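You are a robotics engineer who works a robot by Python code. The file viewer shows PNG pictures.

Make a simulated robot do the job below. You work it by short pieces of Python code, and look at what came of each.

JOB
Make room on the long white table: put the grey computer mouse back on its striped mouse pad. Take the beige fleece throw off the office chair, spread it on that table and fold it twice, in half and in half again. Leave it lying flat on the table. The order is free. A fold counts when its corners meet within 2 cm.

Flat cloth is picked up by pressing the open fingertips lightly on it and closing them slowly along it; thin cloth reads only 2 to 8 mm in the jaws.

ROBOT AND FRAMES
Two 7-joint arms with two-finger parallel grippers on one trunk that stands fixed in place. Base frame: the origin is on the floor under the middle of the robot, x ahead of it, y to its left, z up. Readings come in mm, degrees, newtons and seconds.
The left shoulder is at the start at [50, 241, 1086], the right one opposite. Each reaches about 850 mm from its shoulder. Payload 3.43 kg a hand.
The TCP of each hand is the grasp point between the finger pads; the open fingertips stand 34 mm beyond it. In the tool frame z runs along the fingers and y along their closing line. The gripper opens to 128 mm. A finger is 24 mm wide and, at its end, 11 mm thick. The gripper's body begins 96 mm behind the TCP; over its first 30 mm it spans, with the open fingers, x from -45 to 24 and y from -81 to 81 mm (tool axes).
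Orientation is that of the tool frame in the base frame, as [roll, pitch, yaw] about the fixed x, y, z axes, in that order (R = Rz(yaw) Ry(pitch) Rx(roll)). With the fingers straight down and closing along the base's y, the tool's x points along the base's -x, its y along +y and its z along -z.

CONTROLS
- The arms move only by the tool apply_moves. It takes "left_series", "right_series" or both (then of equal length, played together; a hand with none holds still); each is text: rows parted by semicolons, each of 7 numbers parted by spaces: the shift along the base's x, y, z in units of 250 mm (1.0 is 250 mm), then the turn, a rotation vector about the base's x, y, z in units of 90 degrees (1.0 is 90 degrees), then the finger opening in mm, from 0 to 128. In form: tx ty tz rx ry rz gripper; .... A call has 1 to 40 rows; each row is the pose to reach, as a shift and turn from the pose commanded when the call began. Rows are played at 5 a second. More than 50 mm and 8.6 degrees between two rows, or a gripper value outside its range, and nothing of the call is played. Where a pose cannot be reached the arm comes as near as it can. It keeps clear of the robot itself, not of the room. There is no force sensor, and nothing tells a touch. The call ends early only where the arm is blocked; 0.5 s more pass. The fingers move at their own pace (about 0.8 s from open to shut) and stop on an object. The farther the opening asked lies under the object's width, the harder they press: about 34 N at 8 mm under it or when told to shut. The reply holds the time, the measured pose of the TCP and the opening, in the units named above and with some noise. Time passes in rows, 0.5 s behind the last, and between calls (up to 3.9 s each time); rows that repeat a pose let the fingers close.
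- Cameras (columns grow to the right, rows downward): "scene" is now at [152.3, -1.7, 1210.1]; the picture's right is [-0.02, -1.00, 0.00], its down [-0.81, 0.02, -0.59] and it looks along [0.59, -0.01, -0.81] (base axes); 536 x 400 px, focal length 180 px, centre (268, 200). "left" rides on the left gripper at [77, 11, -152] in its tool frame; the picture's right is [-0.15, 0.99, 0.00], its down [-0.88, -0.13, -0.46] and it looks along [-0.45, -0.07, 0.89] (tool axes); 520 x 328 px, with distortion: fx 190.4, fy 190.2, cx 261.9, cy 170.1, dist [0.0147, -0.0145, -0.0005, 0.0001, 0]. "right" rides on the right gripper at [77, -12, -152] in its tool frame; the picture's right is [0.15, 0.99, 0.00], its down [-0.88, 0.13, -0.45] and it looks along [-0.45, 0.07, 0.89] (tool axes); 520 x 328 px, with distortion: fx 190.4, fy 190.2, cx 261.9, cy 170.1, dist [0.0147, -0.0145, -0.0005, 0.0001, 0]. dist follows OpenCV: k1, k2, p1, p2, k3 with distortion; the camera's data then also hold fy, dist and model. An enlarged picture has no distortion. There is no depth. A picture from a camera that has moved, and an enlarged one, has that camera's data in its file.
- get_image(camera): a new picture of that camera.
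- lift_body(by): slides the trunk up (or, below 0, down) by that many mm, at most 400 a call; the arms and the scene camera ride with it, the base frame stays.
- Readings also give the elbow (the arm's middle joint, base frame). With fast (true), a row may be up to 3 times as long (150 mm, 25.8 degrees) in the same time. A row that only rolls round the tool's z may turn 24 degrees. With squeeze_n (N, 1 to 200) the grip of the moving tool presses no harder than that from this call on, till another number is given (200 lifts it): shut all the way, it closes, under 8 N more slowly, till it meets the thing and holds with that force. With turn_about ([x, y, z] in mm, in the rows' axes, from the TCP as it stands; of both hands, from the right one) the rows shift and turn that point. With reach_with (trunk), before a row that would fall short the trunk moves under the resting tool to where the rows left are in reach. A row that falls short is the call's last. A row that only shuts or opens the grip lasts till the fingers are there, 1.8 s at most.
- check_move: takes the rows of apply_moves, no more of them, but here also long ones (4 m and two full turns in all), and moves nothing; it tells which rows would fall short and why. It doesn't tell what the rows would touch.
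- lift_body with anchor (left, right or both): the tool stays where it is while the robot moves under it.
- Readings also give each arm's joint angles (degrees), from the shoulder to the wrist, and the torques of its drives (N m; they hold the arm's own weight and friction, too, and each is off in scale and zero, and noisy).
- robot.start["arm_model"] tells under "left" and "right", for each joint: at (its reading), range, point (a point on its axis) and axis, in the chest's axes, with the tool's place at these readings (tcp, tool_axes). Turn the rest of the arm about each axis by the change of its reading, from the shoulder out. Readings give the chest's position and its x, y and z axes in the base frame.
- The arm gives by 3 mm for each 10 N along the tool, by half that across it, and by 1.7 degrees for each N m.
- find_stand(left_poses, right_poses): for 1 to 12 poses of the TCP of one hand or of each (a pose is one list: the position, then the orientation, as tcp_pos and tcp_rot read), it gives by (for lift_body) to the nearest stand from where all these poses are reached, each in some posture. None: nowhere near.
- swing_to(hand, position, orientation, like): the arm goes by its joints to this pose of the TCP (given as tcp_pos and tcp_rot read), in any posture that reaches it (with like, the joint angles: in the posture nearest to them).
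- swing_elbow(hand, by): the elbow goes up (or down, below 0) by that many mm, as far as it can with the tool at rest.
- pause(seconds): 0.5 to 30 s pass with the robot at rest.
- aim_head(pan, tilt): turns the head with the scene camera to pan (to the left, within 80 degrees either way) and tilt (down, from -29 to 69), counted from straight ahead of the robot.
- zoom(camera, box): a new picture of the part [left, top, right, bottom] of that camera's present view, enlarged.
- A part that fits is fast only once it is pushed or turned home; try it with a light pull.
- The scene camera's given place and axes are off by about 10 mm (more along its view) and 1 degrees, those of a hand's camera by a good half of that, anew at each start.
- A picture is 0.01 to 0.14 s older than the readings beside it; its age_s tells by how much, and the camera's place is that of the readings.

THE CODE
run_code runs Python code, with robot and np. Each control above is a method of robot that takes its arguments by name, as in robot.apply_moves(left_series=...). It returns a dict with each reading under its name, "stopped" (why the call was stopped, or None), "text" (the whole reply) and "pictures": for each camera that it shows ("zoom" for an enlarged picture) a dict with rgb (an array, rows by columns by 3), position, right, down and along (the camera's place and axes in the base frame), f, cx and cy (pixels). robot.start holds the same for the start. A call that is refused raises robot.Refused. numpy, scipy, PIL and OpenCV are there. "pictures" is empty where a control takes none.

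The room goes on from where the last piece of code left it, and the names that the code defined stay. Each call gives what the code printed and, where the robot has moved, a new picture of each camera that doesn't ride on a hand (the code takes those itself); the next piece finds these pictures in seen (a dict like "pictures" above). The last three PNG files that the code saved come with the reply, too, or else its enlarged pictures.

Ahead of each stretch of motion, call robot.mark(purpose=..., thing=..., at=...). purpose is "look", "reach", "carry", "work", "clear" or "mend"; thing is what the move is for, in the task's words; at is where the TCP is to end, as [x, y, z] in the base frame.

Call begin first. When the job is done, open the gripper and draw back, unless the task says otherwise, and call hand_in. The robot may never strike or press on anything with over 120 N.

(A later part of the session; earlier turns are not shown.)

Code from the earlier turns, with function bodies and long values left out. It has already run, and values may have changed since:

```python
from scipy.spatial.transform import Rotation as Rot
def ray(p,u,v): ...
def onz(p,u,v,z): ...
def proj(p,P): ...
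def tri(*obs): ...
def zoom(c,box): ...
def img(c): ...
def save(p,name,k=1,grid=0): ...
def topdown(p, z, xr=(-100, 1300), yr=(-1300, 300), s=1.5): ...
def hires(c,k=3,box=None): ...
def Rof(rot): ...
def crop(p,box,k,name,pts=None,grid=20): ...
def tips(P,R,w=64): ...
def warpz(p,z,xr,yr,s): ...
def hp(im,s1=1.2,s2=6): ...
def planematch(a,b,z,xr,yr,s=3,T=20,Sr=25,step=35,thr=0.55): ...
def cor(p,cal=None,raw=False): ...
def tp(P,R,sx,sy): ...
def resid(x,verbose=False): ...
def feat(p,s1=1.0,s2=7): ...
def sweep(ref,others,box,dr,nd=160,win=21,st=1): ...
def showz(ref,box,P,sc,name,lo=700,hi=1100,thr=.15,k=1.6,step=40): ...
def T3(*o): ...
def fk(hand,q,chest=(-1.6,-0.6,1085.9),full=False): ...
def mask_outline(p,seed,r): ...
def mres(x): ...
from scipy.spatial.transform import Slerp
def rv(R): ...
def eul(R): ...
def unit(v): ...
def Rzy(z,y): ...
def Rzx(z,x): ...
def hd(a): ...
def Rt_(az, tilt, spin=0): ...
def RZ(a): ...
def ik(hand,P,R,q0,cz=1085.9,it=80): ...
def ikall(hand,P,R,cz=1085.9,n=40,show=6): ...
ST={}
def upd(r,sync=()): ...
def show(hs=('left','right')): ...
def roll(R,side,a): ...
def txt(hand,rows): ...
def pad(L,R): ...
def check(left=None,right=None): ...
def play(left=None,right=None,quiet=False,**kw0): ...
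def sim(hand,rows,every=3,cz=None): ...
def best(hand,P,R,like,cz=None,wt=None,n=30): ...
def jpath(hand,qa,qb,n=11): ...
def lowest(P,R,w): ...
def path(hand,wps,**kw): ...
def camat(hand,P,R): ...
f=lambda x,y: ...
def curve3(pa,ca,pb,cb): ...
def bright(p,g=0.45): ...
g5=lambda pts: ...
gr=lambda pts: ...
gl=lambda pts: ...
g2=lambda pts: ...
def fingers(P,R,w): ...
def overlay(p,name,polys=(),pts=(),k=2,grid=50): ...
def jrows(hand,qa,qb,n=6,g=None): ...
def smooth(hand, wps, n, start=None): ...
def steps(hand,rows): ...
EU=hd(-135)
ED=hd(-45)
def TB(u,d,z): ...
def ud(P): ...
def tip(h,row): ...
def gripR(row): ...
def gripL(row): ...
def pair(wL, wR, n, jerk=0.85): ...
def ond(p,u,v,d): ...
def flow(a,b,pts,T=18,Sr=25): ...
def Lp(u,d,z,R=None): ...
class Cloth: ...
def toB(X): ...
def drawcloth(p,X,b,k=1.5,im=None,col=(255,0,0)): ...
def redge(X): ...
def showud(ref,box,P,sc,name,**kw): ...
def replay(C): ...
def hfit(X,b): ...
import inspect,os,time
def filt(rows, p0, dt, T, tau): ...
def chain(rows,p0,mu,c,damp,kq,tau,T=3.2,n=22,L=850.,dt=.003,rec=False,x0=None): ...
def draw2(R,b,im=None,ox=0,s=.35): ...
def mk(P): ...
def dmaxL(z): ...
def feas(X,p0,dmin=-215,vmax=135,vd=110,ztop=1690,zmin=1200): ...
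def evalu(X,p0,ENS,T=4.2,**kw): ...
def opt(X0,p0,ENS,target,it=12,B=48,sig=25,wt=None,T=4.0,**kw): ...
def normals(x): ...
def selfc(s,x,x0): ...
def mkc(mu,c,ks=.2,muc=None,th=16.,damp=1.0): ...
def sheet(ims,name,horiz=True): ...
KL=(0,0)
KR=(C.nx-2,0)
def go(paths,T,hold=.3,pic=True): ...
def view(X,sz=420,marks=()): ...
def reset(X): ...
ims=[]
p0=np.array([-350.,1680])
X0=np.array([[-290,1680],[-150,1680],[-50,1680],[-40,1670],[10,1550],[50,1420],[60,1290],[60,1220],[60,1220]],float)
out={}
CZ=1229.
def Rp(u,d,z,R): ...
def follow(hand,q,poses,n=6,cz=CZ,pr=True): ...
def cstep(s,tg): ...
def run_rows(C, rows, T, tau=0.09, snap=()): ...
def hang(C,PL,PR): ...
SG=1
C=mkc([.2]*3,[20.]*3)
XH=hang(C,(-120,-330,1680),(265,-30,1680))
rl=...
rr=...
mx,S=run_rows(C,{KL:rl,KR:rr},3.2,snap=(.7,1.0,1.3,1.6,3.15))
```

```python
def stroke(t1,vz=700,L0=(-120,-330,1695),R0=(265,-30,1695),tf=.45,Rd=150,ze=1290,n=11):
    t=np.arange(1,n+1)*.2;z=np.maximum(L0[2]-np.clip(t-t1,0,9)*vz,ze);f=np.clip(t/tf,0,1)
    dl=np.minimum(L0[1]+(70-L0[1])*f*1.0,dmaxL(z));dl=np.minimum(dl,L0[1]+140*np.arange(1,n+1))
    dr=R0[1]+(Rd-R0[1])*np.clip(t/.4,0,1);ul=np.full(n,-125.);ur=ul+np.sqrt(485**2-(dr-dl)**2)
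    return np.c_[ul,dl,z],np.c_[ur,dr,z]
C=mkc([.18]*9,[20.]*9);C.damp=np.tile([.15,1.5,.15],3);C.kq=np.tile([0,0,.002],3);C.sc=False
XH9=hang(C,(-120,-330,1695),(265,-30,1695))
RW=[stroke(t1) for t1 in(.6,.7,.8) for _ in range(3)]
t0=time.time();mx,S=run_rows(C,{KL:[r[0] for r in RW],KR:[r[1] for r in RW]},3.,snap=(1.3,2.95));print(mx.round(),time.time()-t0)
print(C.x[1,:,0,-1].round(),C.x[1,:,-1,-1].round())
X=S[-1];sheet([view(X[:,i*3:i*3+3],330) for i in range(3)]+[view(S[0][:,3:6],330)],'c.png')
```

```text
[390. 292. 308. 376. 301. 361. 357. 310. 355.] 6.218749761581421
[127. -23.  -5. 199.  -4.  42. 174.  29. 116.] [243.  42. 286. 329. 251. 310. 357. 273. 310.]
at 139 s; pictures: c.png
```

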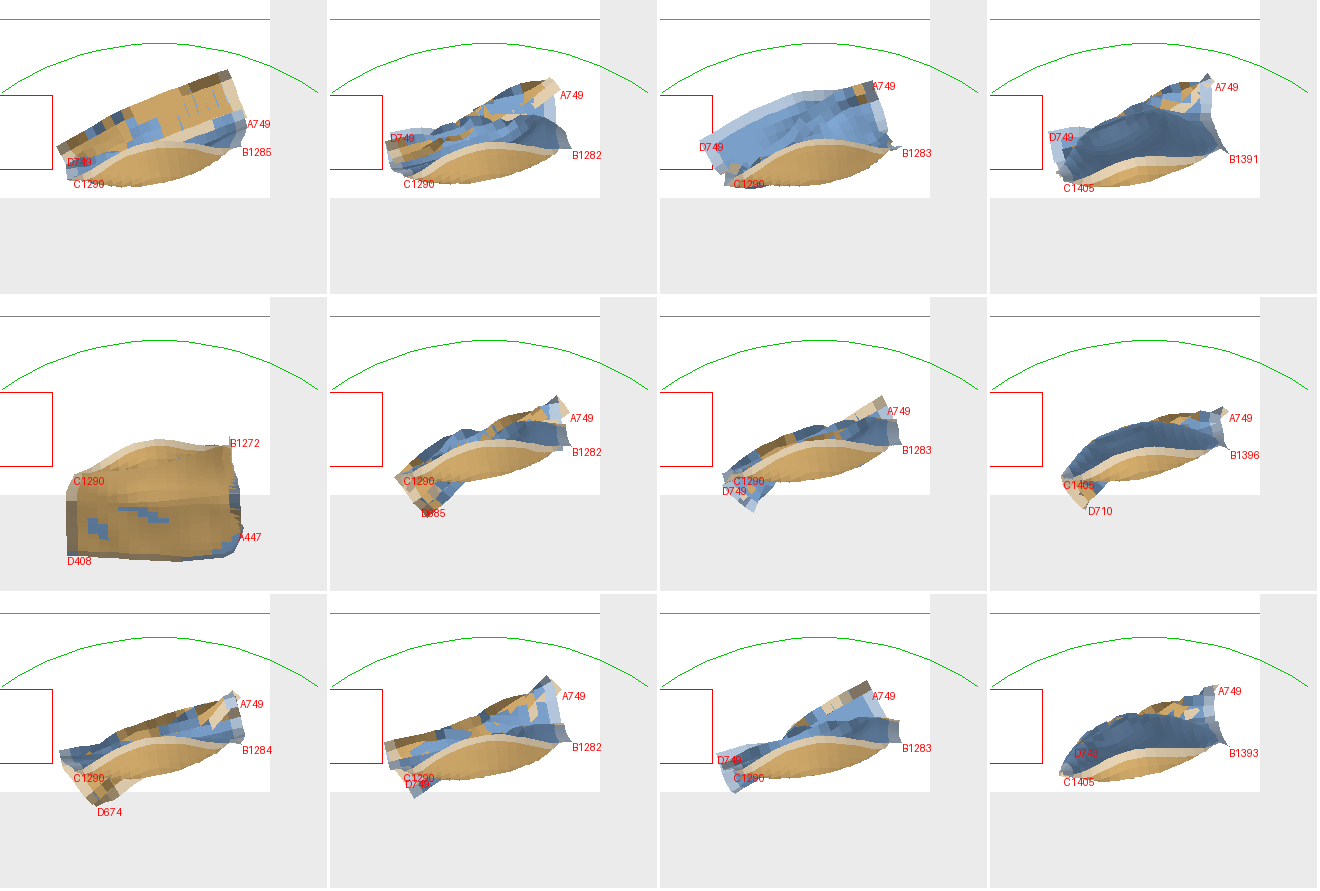

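```python
C=mkc([.15,.3,.5,.9],[20.]*4);C.sc=False;XS4=replay(C);X=XS4['f']
ps=hires('scene',3,[220,160,440,370])
im=None
for b,col in enumerate([(255,0,0),(0,255,0),(0,0,255),(255,0,255)]): im=drawcloth(ps,X,b,1.6,im,col)
im.save('c.png')
for b in range(4): print(X[:,b,-1,::2].round().astype(int).T.tolist())
```

```text
[[206, 398, 892], [224, 342, 869], [242, 286, 843], [262, 229, 817], [282, 172, 794], [302, 114, 773], [321, 54, 756], [338, -4, 732], [352, -3, 669], [368, -4, 606], [383, -7, 544], [398, -11, 482], [412, -18, 420], [426, -26, 358]]
[[205, 400, 892], [226, 345, 869], [246, 291, 841], [268, 235, 816], [291, 179, 793], [313, 121, 773], [334, 62, 756], [353, 2, 740], [367, -4, 677], [382, 0, 615], [396, 6, 552], [409, 14, 490], [420, 25, 428], [431, 36, 366]]
[[204, 404, 894], [228, 352, 867], [251, 299, 838], [275, 246, 811], [299, 191, 789], [323, 133, 770], [344, 74, 756], [363, 13, 748], [378, -5, 691], [394, -2, 628], [408, 4, 566], [421, 12, 503], [432, 22, 441], [442, 33, 379]]
[[205, 416, 911], [214, 401, 851], [225, 381, 791], [249, 338, 753], [275, 279, 750], [298, 220, 750], [321, 160, 750], [344, 100, 750], [362, 39, 750], [376, -7, 717], [393, -11, 655], [407, -17, 593], [419, -24, 531], [431, -34, 469]]
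at 139 s; pictures: c.png
```

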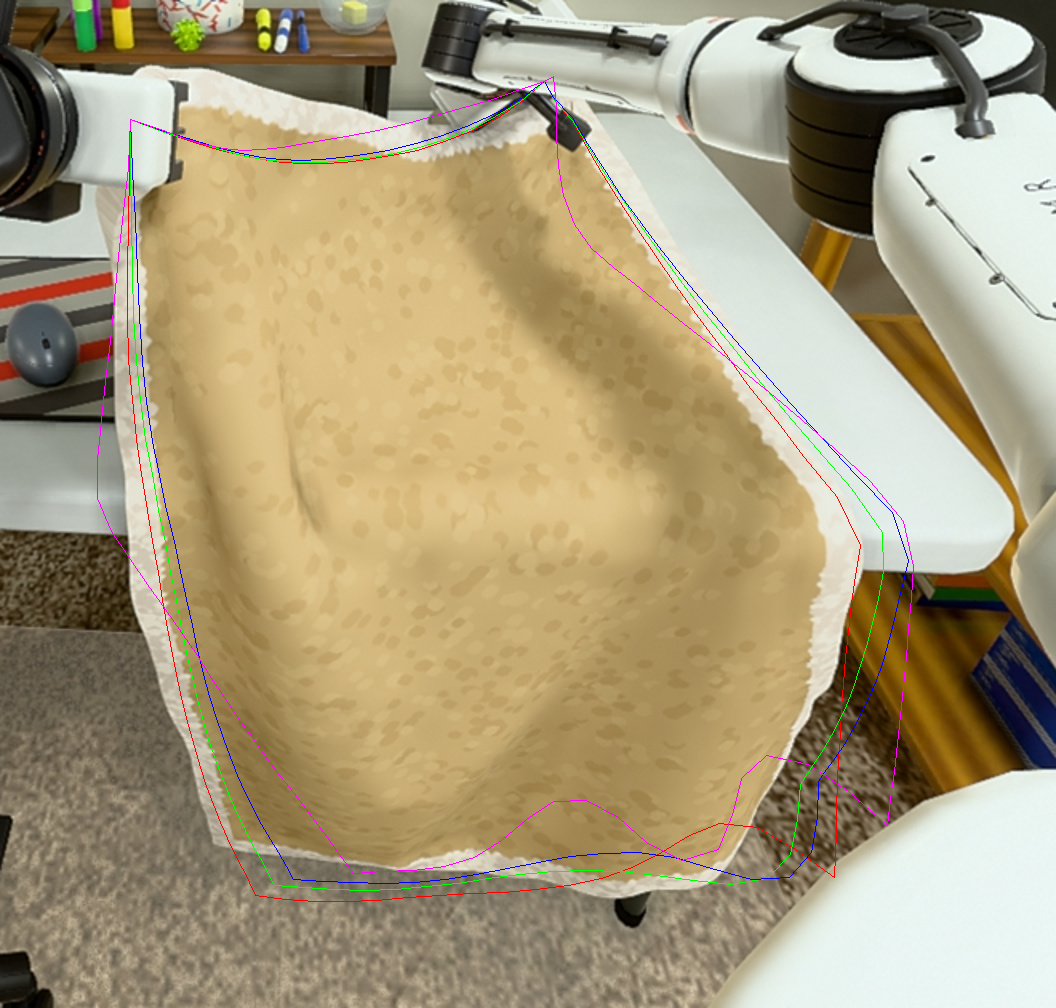

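```python
C=mkc([.16,.25,.45],[20.]*3);C.sc=False;C.damp=2.;XS3=replay(C);XF=XS3['f'].copy()
def m2(top,lay,back=None,sz=330,name='c.png',X0=None):
    global ims
    ims=[];C.sc=False
    if X0 is None:
        reset(XF);X0=C.run({KL:[(-150,30,1300),top[0]],KR:[(120,370,1300),top[1]]},3,1.5)
    reset(X0);ims.append(view(X0,sz))
    for l,r,T in lay:
        X=C.run({KL:l,KR:r},T,.2);ims.append(view(X,sz));print([ (X[:,b,0,-1].round().astype(int).tolist(),X[:,b,-1,-1].round().astype(int).tolist()) for b in range(C.B)])
    C.sc=True
    for l,r,T in back or []:
        X=C.run({KL:l,KR:r},T,.6);ims.append(view(X,sz))
    sheet(ims,name);return X0
t0=time.time()
X0=m2(((-150,-170,1630),(-110,300,1680)),[([(-100,-165,1590),(-40,-150,1540)],[(-50,320,1630),(20,340,1570)],1.2),([(40,-130,1400),(95,-130,1200)],[(130,370,1410),(240,340,1200)],2)],[([(90,-125,1050),(20,-90,900)],[(240,345,1050),(130,390,900)],1.5),([(-130,-70,790)],[(-90,415,800)],1.2)]);print(time.time()-t0)
```

```text
[([-6, -113, 662], [-46, 419, 750]), ([-28, -111, 662], [-64, 418, 750]), ([-75, -119, 663], [-113, 409, 750])]
[([93, -42, 436], [-9, 253, 750]), ([-26, -16, 593], [-59, 410, 750]), ([-91, 1, 589], [-113, 409, 750])]
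16.094502210617065
at 139 s; pictures: c.png
```

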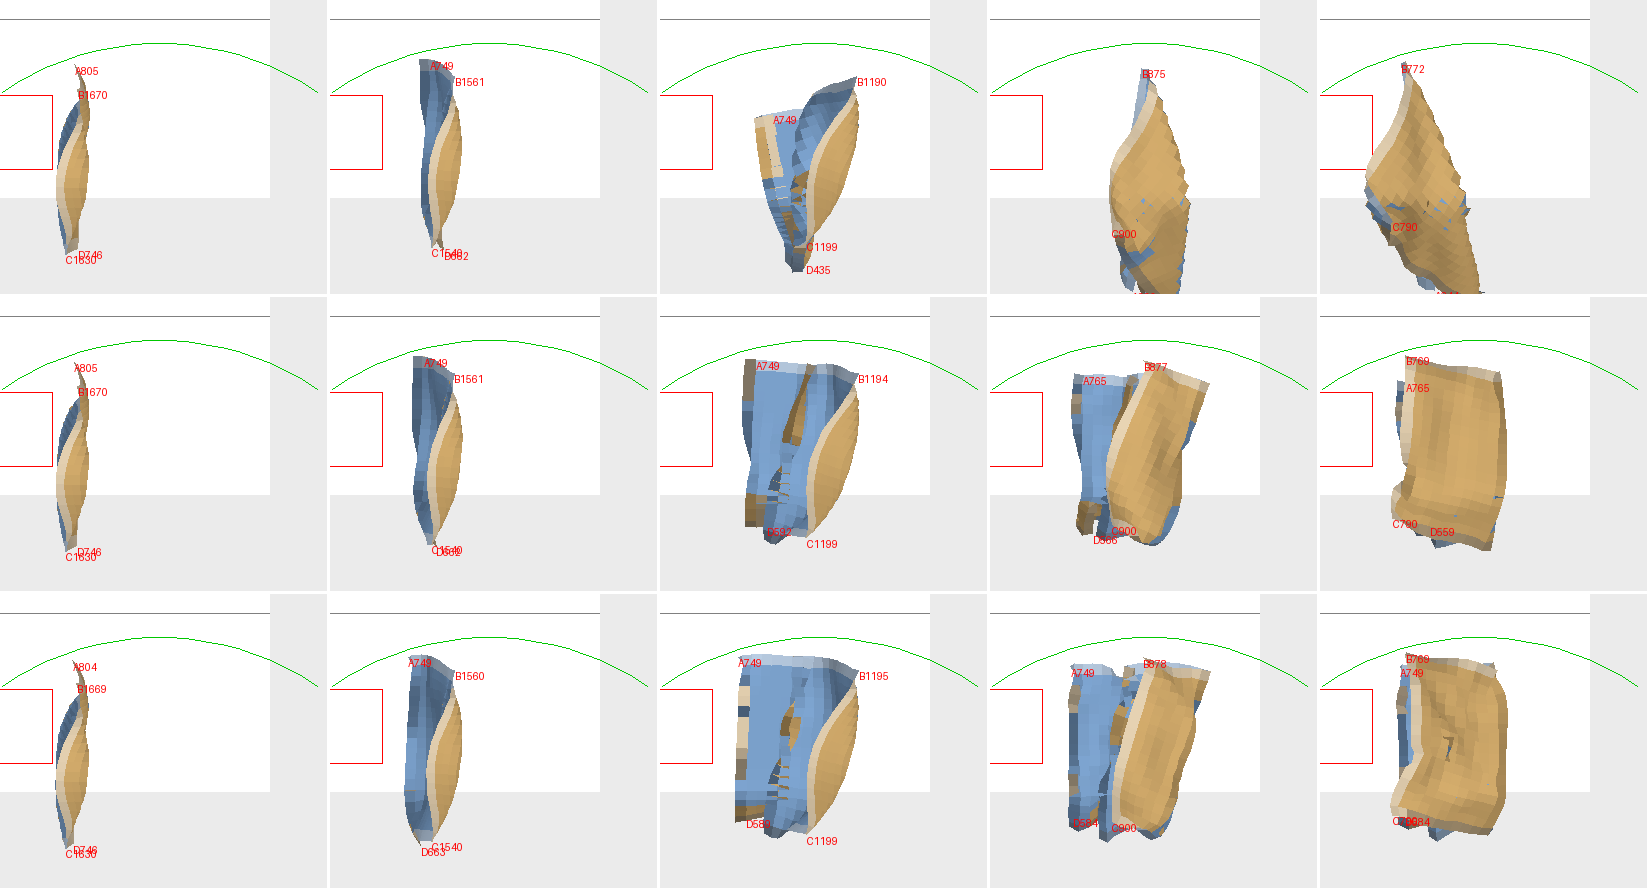

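```python
def seq(steps,X0=None,sz=330,name='c.png',pr=True):
    global ims
    ims=[];out=[]
    if X0 is not None: reset(X0)
    for st in steps:
        paths,T=st[:2];hold=st[2] if len(st)>2 else .3
        X=C.run(paths,T,hold);ims.append(view(X,sz));out.append(X)
        if pr: print([ (X[:,b,0,-1].round().astype(int).tolist(),X[:,b,-1,-1].round().astype(int).tolist()) for b in range(C.B)])
    sheet(ims,name);return out
C.sc=True;t0=time.time()
O=seq([({KL:[(-110,50,1250),(-70,20,1490)],KR:[(210,390,1250),(210,340,1680)]},3,1),
({KL:[(-70,40,1300)],KR:[(220,390,1430)]},1.5),
({KL:[(-70,40,1050)],KR:[(230,400,1120)]},1.5),
({KL:[(-60,30,800)],KR:[(300,330,800)]},1.5,1)],XF);print(time.time()-t0)
```

```text
[([154, 60, 750], [126, 354, 806]), ([145, 50, 750], [132, 378, 806]), ([177, 90, 797], [147, 428, 808])]
[([161, 56, 750], [118, 391, 750]), ([148, 50, 750], [131, 378, 750]), ([158, 61, 776], [169, 444, 767])]
[([161, 55, 750], [114, 403, 750]), ([148, 50, 750], [131, 386, 750]), ([127, 25, 750], [167, 445, 764])]
[([158, 54, 750], [106, 446, 750]), ([149, 49, 750], [131, 389, 750]), ([127, 25, 750], [171, 444, 763])]
14.483166456222534
at 139 s; pictures: c.png
```

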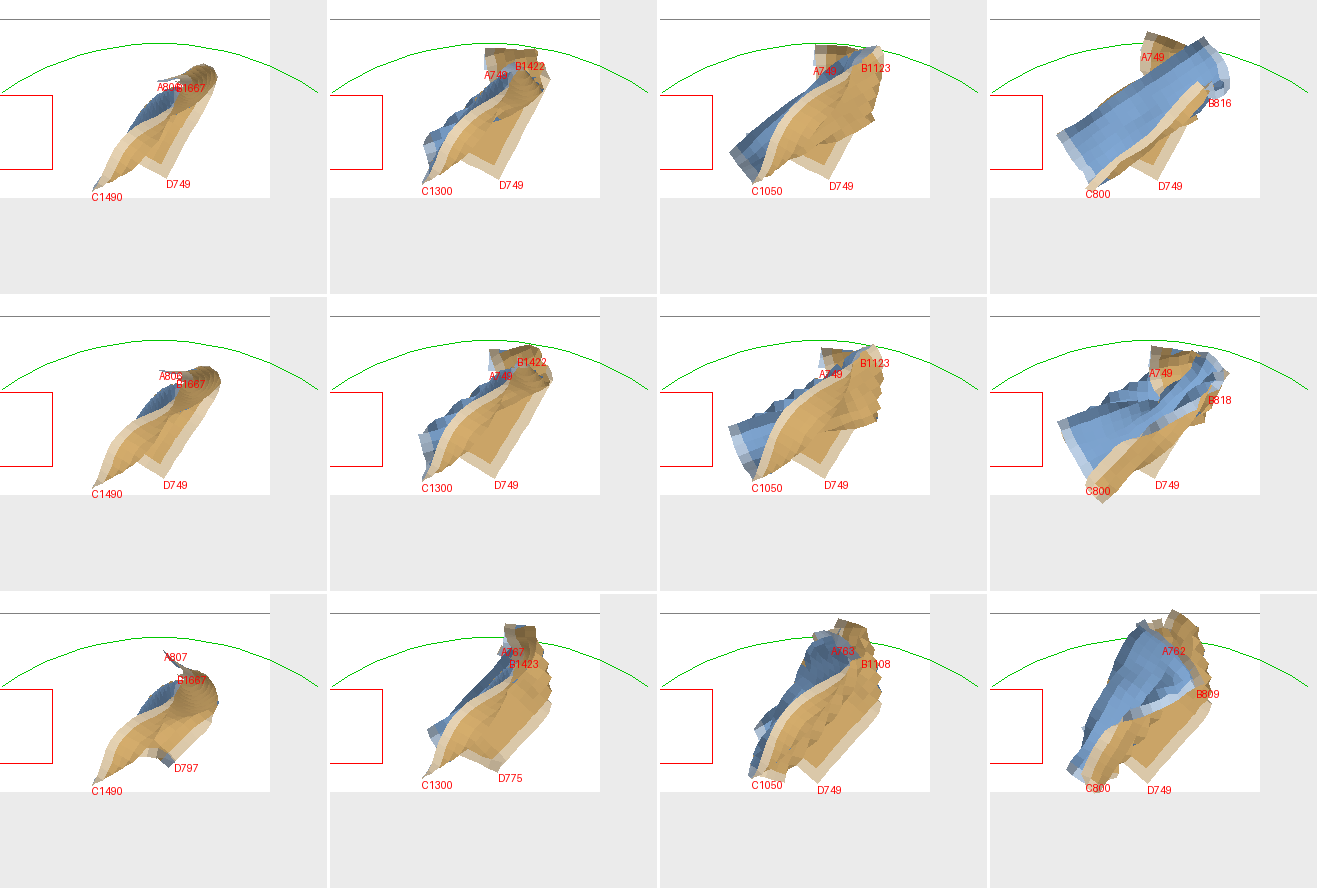

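```python
t0=time.time()
O=seq([({KL:[(-100,40,1280),(-50,0,1560)],KR:[(220,380,1250),(260,310,1620)]},3,1),
({KL:[(-80,40,1300)],KR:[(200,390,1340)]},1.5),
({KL:[(-80,40,1050)],KR:[(180,420,1080)]},1.5),
({KL:[(-80,40,900),(-140,20,780)],KR:[(120,420,900),(-110,410,790)]},2,1)],XF);print(time.time()-t0)
```

```text
[([60, -55, 695], [373, 402, 754]), ([53, -56, 693], [384, 387, 753]), ([31, -59, 689], [381, 354, 750])]
[([133, 0, 602], [349, 389, 750]), ([82, -8, 639], [380, 384, 750]), ([45, -8, 648], [385, 353, 750])]
[([131, -4, 583], [394, 349, 750]), ([102, -6, 624], [395, 372, 750]), ([49, -7, 644], [385, 353, 750])]
[([141, -5, 577], [381, 355, 750]), ([103, -7, 622], [395, 371, 750]), ([51, -8, 643], [422, 333, 750])]
20.319993019104004
at 139 s; pictures: c.png
```

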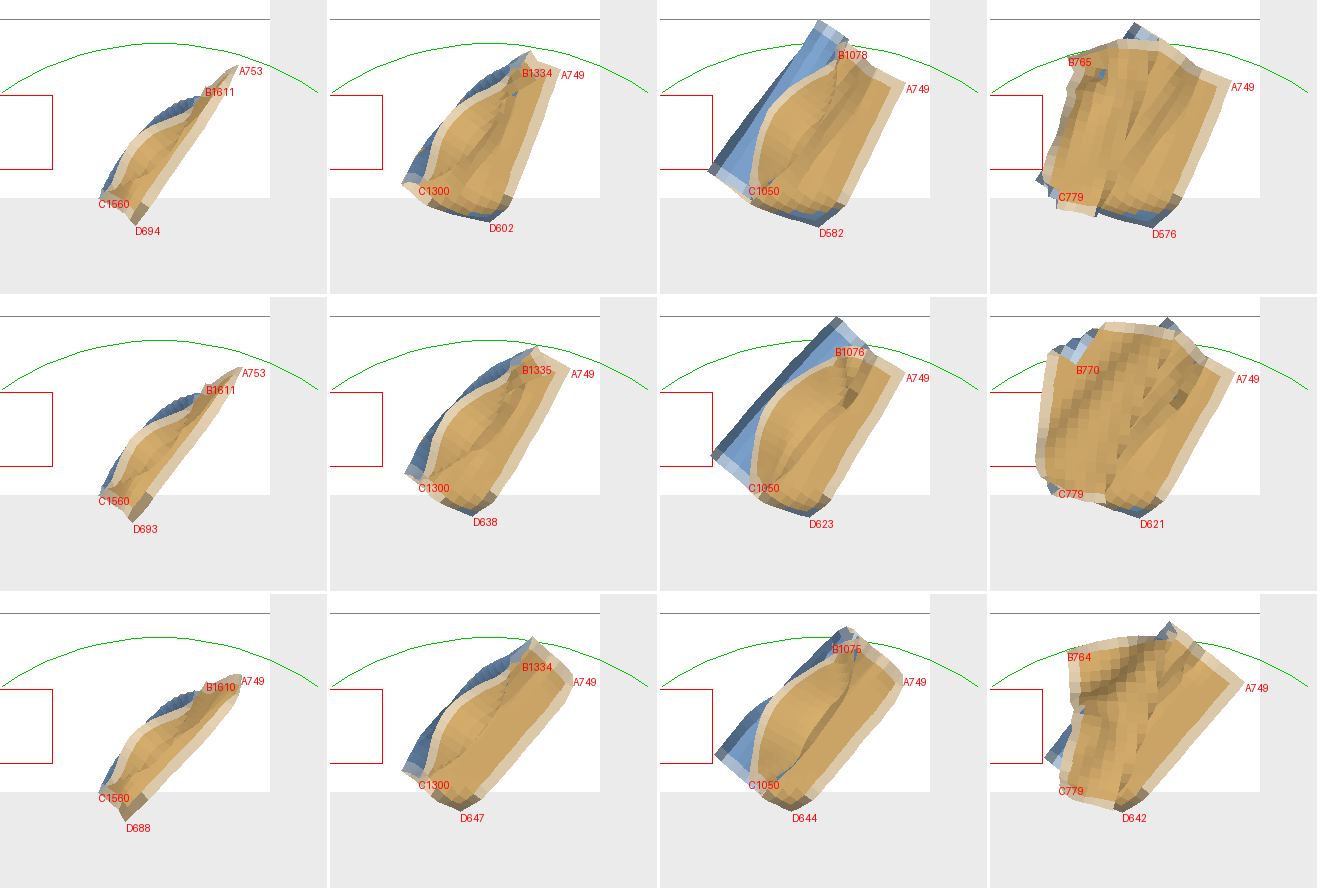

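```python
XP=O[-1].copy();KD=(0,C.ny-1);KA=(C.nx-1,C.ny-1);KB=(C.nx-1,0);t0=time.time()
PC=[(-150,-20,770)]
O2=seq([({KL:PC,KD:[(200,-80,720),(450,-60,820),(600,-50,960)]},3,.5),
({KL:PC,KD:[(450,-40,1130),(250,-30,1150),(0,-20,950),(-150,-20,790)]},3.5,.5),
({KL:PC,KD:[(-150,-20,790)],KA:[(380,400,950),(330,420,1130)]},2,.3),
({KL:PC,KD:[(-150,-20,790)],KA:[(100,430,1000),(-110,430,790)]},2,1)],XP);print(time.time()-t0)
```

```text
[([600, -50, 960], [460, 170, 746]), ([600, -50, 960], [476, 423, 713]), ([600, -50, 960], [482, 431, 706])]
[([-150, -20, 790], [-69, -85, 234]), ([-150, -20, 790], [-440, -10, 300]), ([-150, -20, 790], [398, -15, 697])]
[([-150, -20, 790], [330, 420, 1130]), ([-150, -20, 790], [330, 420, 1130]), ([-150, -20, 790], [330, 420, 1130])]
[([-150, -20, 790], [-110, 430, 790]), ([-150, -20, 790], [-110, 430, 790]), ([-150, -20, 790], [-110, 430, 790])]
26.199068069458008
at 139 s; pictures: c.png
```

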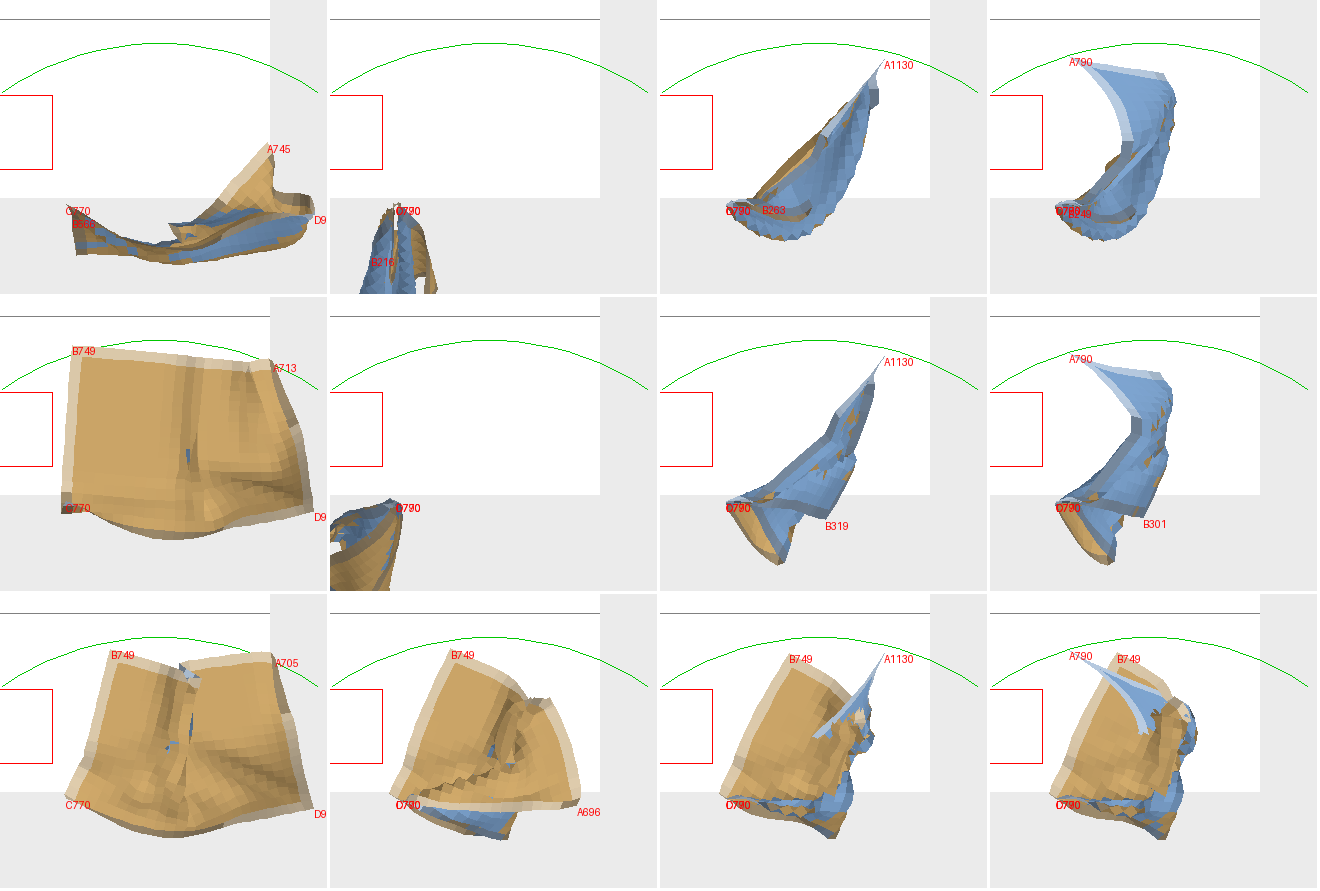

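```python
t0=time.time()
O=seq([({KL:[(-100,40,1280),(-60,15,1540)],KR:[(220,380,1250),(260,300,1640)]},3,1),
({KL:[(-90,55,1280),(-110,60,1050)],KR:[(200,360,1340),(110,390,1080)]},3),
({KL:[(-120,55,900),(-160,10,765)],KR:[(20,420,920),(-120,410,790)]},2,1)],XF,name='c0.png');XP=O[-1].copy()
PC=[(-160,10,765)]
O2=seq([({KL:PC,KD:[(200,20,800),(430,60,800),(520,50,900)]},3,.5),
({KL:PC,KD:[(400,130,930),(200,180,900),(0,110,850),(-160,10,785)]},3.5,.5),
({KL:PC,KD:[(-160,10,785)],KA:[(400,400,900),(330,430,1050)]},2,.3),
({KL:PC,KD:[(-160,10,785)],KA:[(100,450,950),(-100,440,790)]},2,1)],XP);print(time.time()-t0)
```

```text
[([93, -20, 696], [244, 390, 766]), ([83, -23, 691], [241, 374, 765]), ([27, -17, 673], [267, 347, 762])]
[([115, -10, 645], [306, 382, 750]), ([105, -10, 658], [242, 366, 750]), ([44, -10, 654], [312, 350, 750])]
[([132, -8, 635], [309, 381, 750]), ([113, -9, 652], [245, 363, 750]), ([48, -10, 649], [312, 351, 750])]
[([520, 50, 900], [398, 498, 750]), ([520, 50, 900], [289, 385, 750]), ([520, 50, 900], [283, 355, 750])]
[([-160, 10, 785], [164, 407, 750]), ([-160, 10, 785], [271, 316, 750]), ([-160, 10, 785], [270, 276, 750])]
[([-160, 10, 785], [330, 430, 1050]), ([-160, 10, 785], [330, 430, 1050]), ([-160, 10, 785], [330, 430, 1050])]
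[([-160, 10, 785], [-100, 440, 790]), ([-160, 10, 785], [-100, 440, 790]), ([-160, 10, 785], [-100, 440, 790])]
49.00512218475342
at 139 s; pictures: c0.png, c.png
```

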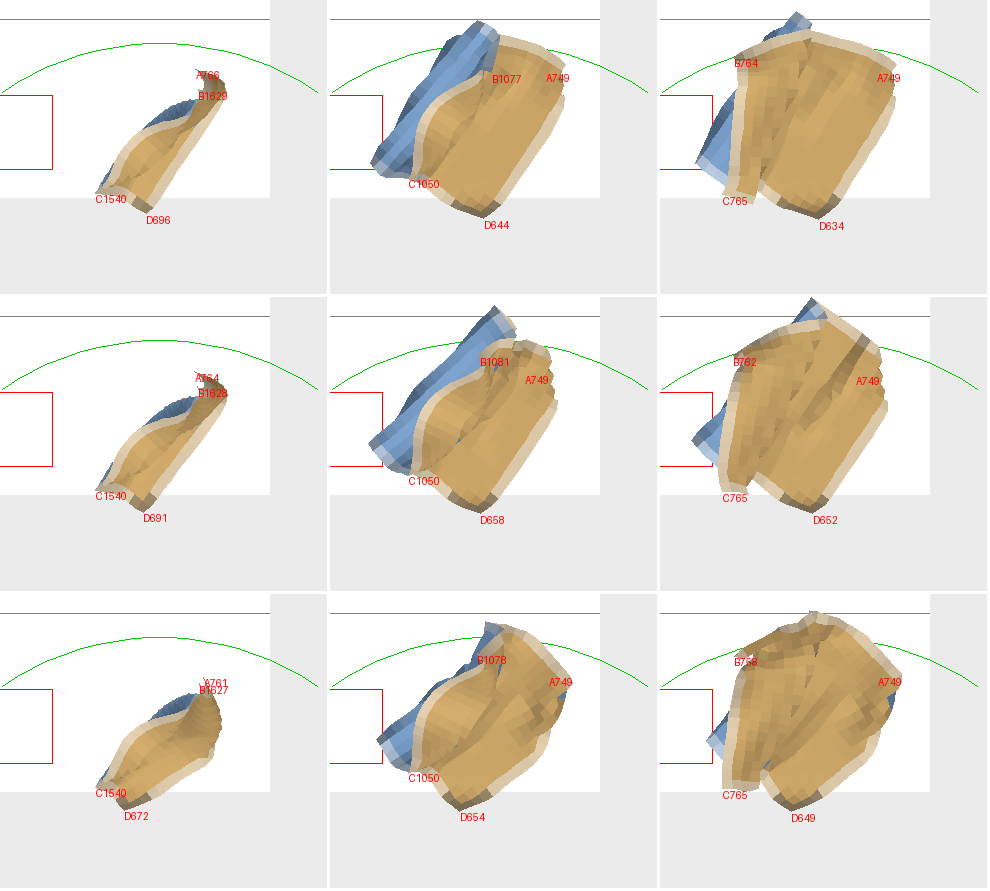

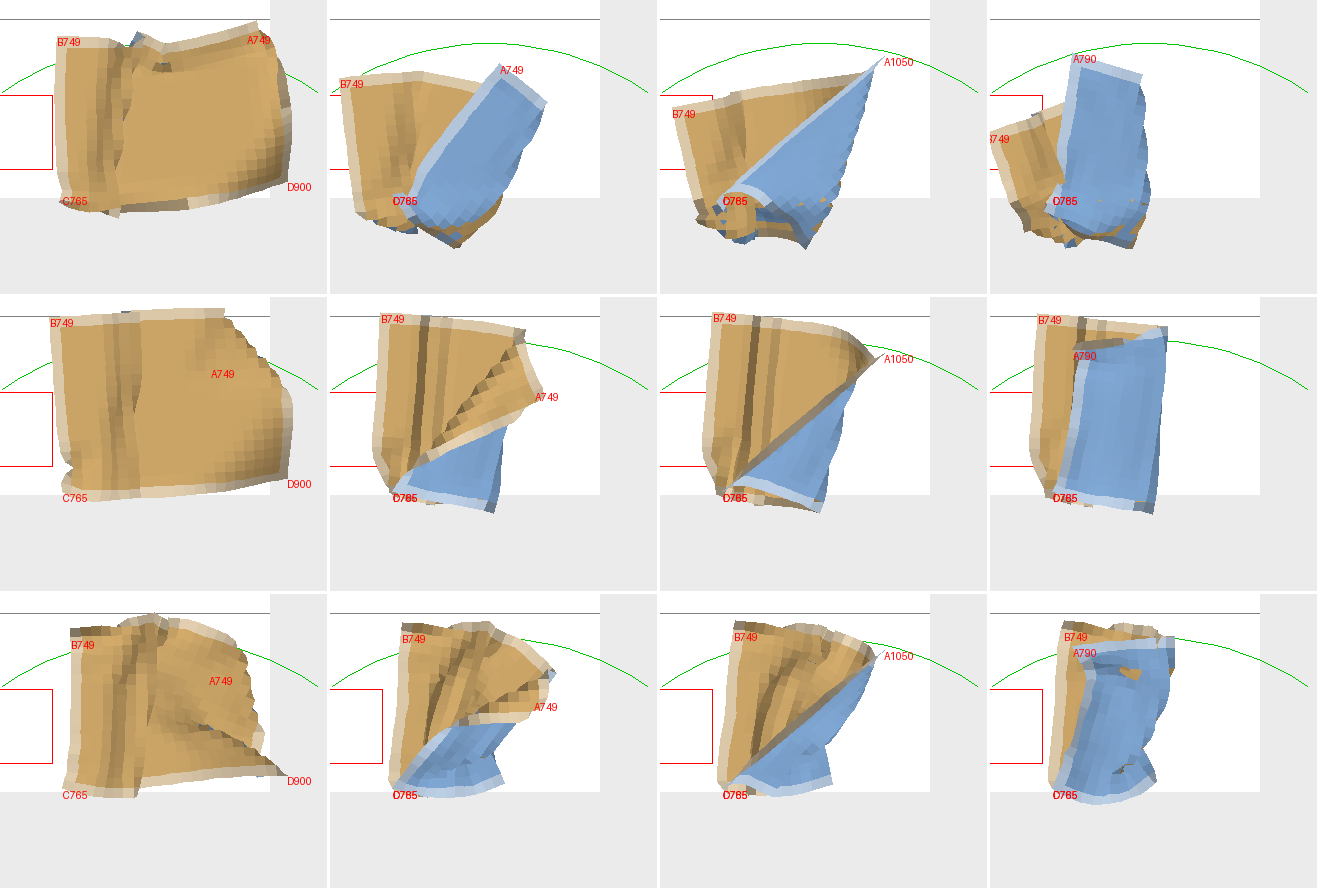

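```python
p=hires('scene',6,[290,155,370,215]);save(p,'a.png',2.2)
pr=hires('right',2);save(pr,'b.png',1)
pl=hires('left',4,[300,60,440,170]);save(pl,'c.png',1.8)
R=ST['right']['R'];print('R axes in table frame x,y,z',[np.round([R[:,i]@EU,R[:,i]@ED,R[2,i]],2) for i in range(3)])
R=ST['left']['R'];print('L axes in table frame x,y,z',[np.round([R[:,i]@EU,R[:,i]@ED,R[2,i]],2) for i in range(3)])
```

```text
R axes in table frame x,y,z [array([ 0.52, -0.64, -0.56]), array([-0.72,  0.03, -0.7 ]), array([ 0.47,  0.76, -0.44])]
L axes in table frame x,y,z [array([0.08, 0.36, 0.93]), array([ 0.98, -0.19, -0.  ]), array([ 0.18,  0.91, -0.37])]
at 139 s; pictures: a.png, b.png, c.png
```

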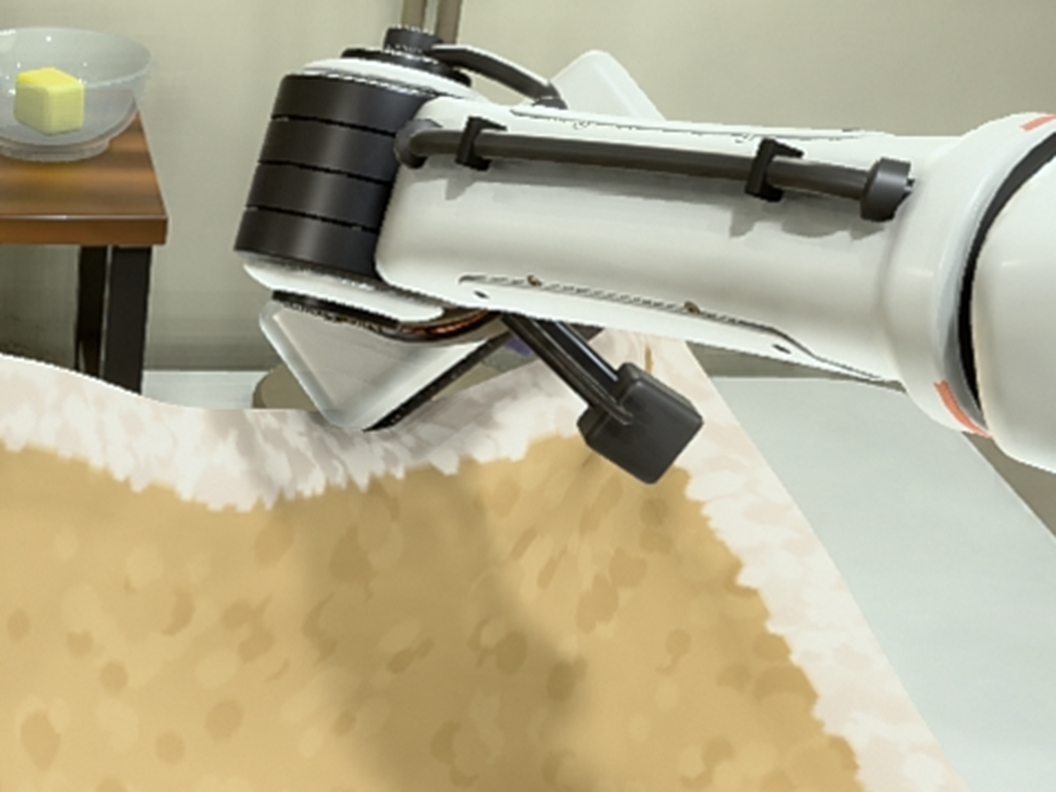

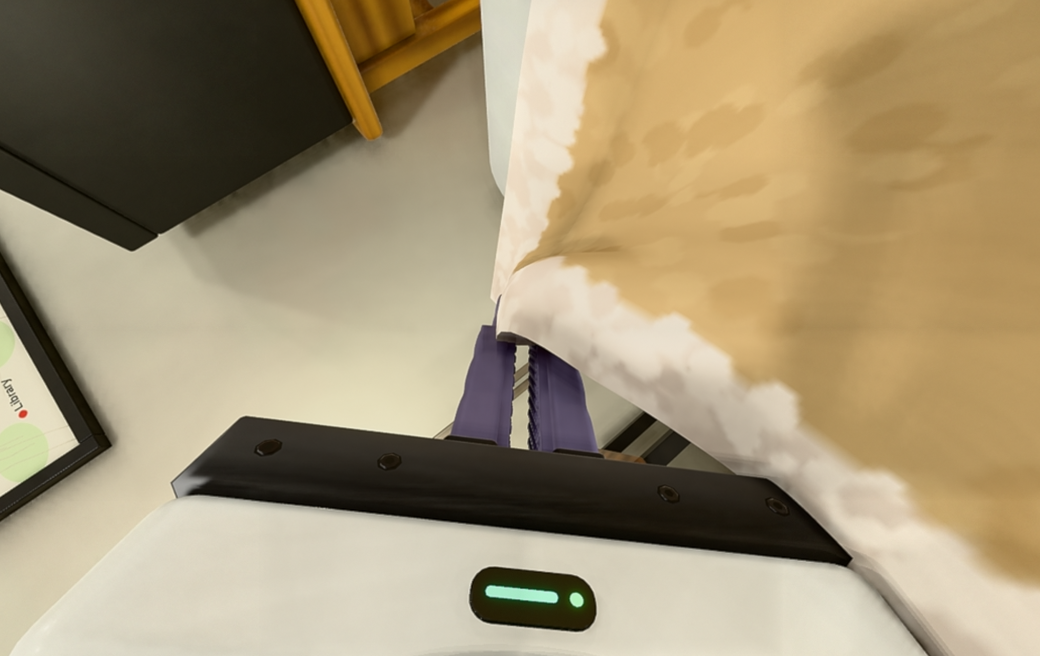

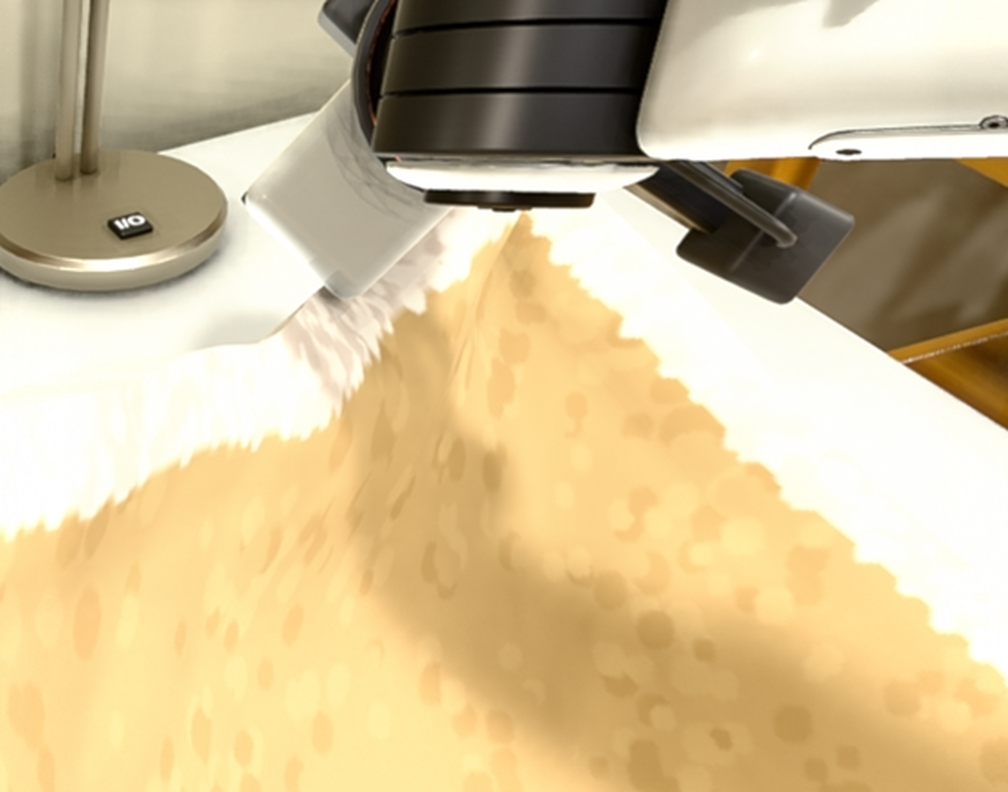

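```python
robot.mark(purpose='carry',thing='beige fleece throw',at=[545,-800,1066])
r=robot.lift_body(by=142);upd(r,('left','right'));show();print(r['stopped'])
CZ=ST['cz']
for (ul,dl,zl,az,tl) in [(-50,0,1560,-62,95),(-60,0,1560,-62,100),(-70,0,1560,-62,100),(-70,10,1560,-70,100),(-80,10,1560,-57,95)]:
    R=Rt_(az,tl);print(ul,dl,zl,az,tl);check(left=smooth('left',[(Lp(ul,dl,zl,R),R,0)],14))
```

```text
left [ 544.4 -322.1 1184.8] [-179.5  -68.   -56.5] w 7.4 q [ 110.  -15. -106.   66.   60.  -22. -118.] el [ 328.  140. 1318.]
right [ 544.9 -799.4 1064.7] [-122.4   34.2  173.8] w 7.8 q [  94.   61. -113.   49.   37.  -60.   39.] el [ 217. -504. 1231.]
chest 1226.3 t 141.4
None
-50 0 1560 -62 95
check 14 : left hand would fall short: row 10, 11, 12, 13, 14 (row 10: the arm would meet the robot's body; short by 18.0 mm and 1.0 degrees; no clear posture reaches the last pose from here; with reach_with the robot looks for a place from which the rows are in reach)
-60 0 1560 -62 100
check 14 : left hand would fall short: row 12, 13, 14 (row 12: the arm would meet the robot's body; short by 9.0 mm and 1.0 degrees; no clear posture reaches the last pose from here; it does with the tool turned by [-8.0, -7.0, -10.0] degrees about the base axes; with reach_with the robot looks for a place from which the rows are in reach)
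-70 0 1560 -62 100
check 14 : every row is in reach
-70 10 1560 -70 100
check 14 : left hand would fall short: row 14 (row 14: the arm would meet the robot's body; short by 6.0 mm and 1.0 degrees; no clear posture reaches the last pose from here; it does with the tool turned by [-14.0, -5.0, 0.0] degrees about the base axes; with reach_with the robot looks for a place from which the rows are in reach)
-80 10 1560 -57 95
check 14 : left hand would fall short: row 10, 11, 12, 13, 14 (row 10: the arm would meet the robot's body; short by 24.0 mm and 2.0 degrees; no clear posture reaches the last pose from here; it does with the tool turned by [-8.0, -7.0, -11.0] degrees about the base axes; with reach_with the robot looks for a place from which the rows are in reach)
at 142 s; pictures: scene
```

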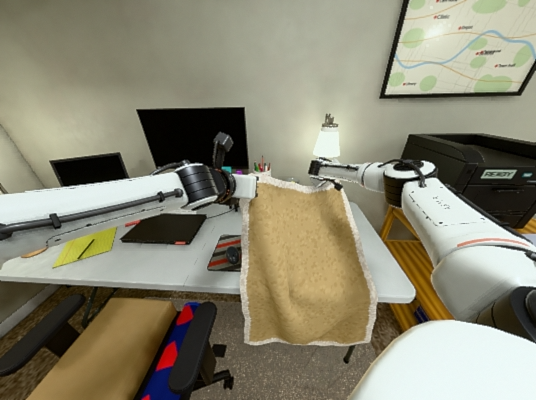

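```python
RLt=Rt_(-62,98);RRt=Rt_(-72,92,130)
wL=[(Lp(-125,40,1350,Rt_(-60,83)),Rt_(-60,83)),(Lp(-75,0,1520,RLt),RLt)]
wR=[(Rp(225,375,1320,Rt_(-74,78,130)),Rt_(-74,78,130)),(Rp(275,320,1570,RRt),RRt)]
rl,rr=pair(wL,wR,22);print(steps('left',rl),steps('right',rr));check(rl,rr)
def span(rl,rr): return [int(np.linalg.norm(a[0]+34*a[1][:,2]-b[0]-25*b[1][:,2])) for a,b in zip(rl,rr)]
print(span(rl,rr));sim('left',rl,5);sim('right',rr,5)
p=img('scene')
print('lamp top',ud(ond(cor(dict(p,cam='scene')),329,113,640)))
```

```text
(np.float64(28.9), np.float64(2.6)) (np.float64(43.1), np.float64(2.4))
check 22 : every row is in reach
[487, 487, 487, 487, 487, 486, 486, 486, 486, 486, 485, 484, 483, 481, 480, 479, 478, 477, 477, 477, 476, 476]
0 [ 544. -322. 1187.] [ 110.  -15. -107.   65.   61.  -21. -119.] 0.0 0.0 [ 327.  141. 1321.]
5 [ 538. -322. 1231.] [ 112.  -13. -103.   67.   58.  -21. -117.] 0.0 0.0 [ 326.  152. 1334.]
10 [ 513. -323. 1352.] [ 118.  -10.  -95.   69.   54.  -20. -114.] 0.0 0.0 [ 317.  169. 1366.]
15 [ 469. -327. 1470.] [ 122.  -10.  -84.   69.   46.  -22. -109.] 0.0 0.0 [ 303.  168. 1389.]
20 [ 451. -329. 1513.] [ 124.  -11.  -81.   67.   44.  -23. -108.] 0.0 0.0 [ 295.  162. 1399.]
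21 [ 449. -329. 1515.] [ 125.  -11.  -81.   67.   44.  -23. -108.] 0.0 0.0 [ 294.  162. 1399.]
0 [ 545. -800. 1069.] [  95.   61. -113.   49.   37.  -60.   39.] 0.0 0.0 [ 215. -504. 1232.]
5 [ 539. -804. 1137.] [ 103.   65. -112.   55.   33.  -64.   34.] 0.0 0.0 [ 196. -514. 1252.]
10 [ 512. -813. 1321.] [ 122.   68. -109.   59.   24.  -69.   19.] 0.0 0.0 [ 168. -521. 1293.]
15 [ 460. -811. 1501.] [ 138.   64. -105.   54.   20.  -67.    0.] 0.0 0.0 [ 154. -512. 1337.]
20 [ 438. -809. 1566.] [ 143.   60. -104.   48.   19.  -63.   -6.] 0.0 0.0 [ 154. -501. 1361.]
21 [ 436. -809. 1569.] [ 144.   60. -104.   48.   19.  -63.   -7.] 0.0 0.0 [ 154. -500. 1362.]
lamp top [ 185.5   640.   1318.14]
at 143 s; pictures: scene
```

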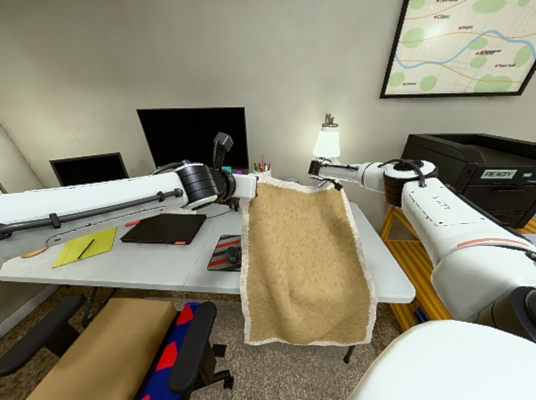

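```python
robot.mark(purpose='carry',thing='beige fleece throw',at=rr[-1][0].round().tolist())
r=play(rl,rr)
robot.pause(seconds=0.5)
p=hires('scene',3,[170,100,450,380]);save(p,'a.png',1.2)
pl=img('left');pl['cam']='left';save(pl,'l.png',2);pr=img('right');pr['cam']='right';save(pr,'r.png',2)
```

```text
left [ 449.8 -328.9 1517.6] [  1.2 -82.2 117. ] w 7.3 q [ 125.  -11.  -81.   67.   44.  -23. -106.] el [ 296.  163. 1404.]
right [ 435.2 -809.4 1568.9] [ -88.3   40.3 -160.3] w 7.9 q [ 143.   60. -102.   48.   19.  -64.   -8.] el [ 156. -503. 1362.]
chest 1228.1 t 147.7
at 150 s; pictures: scene, a.png, l.png, r.png
```

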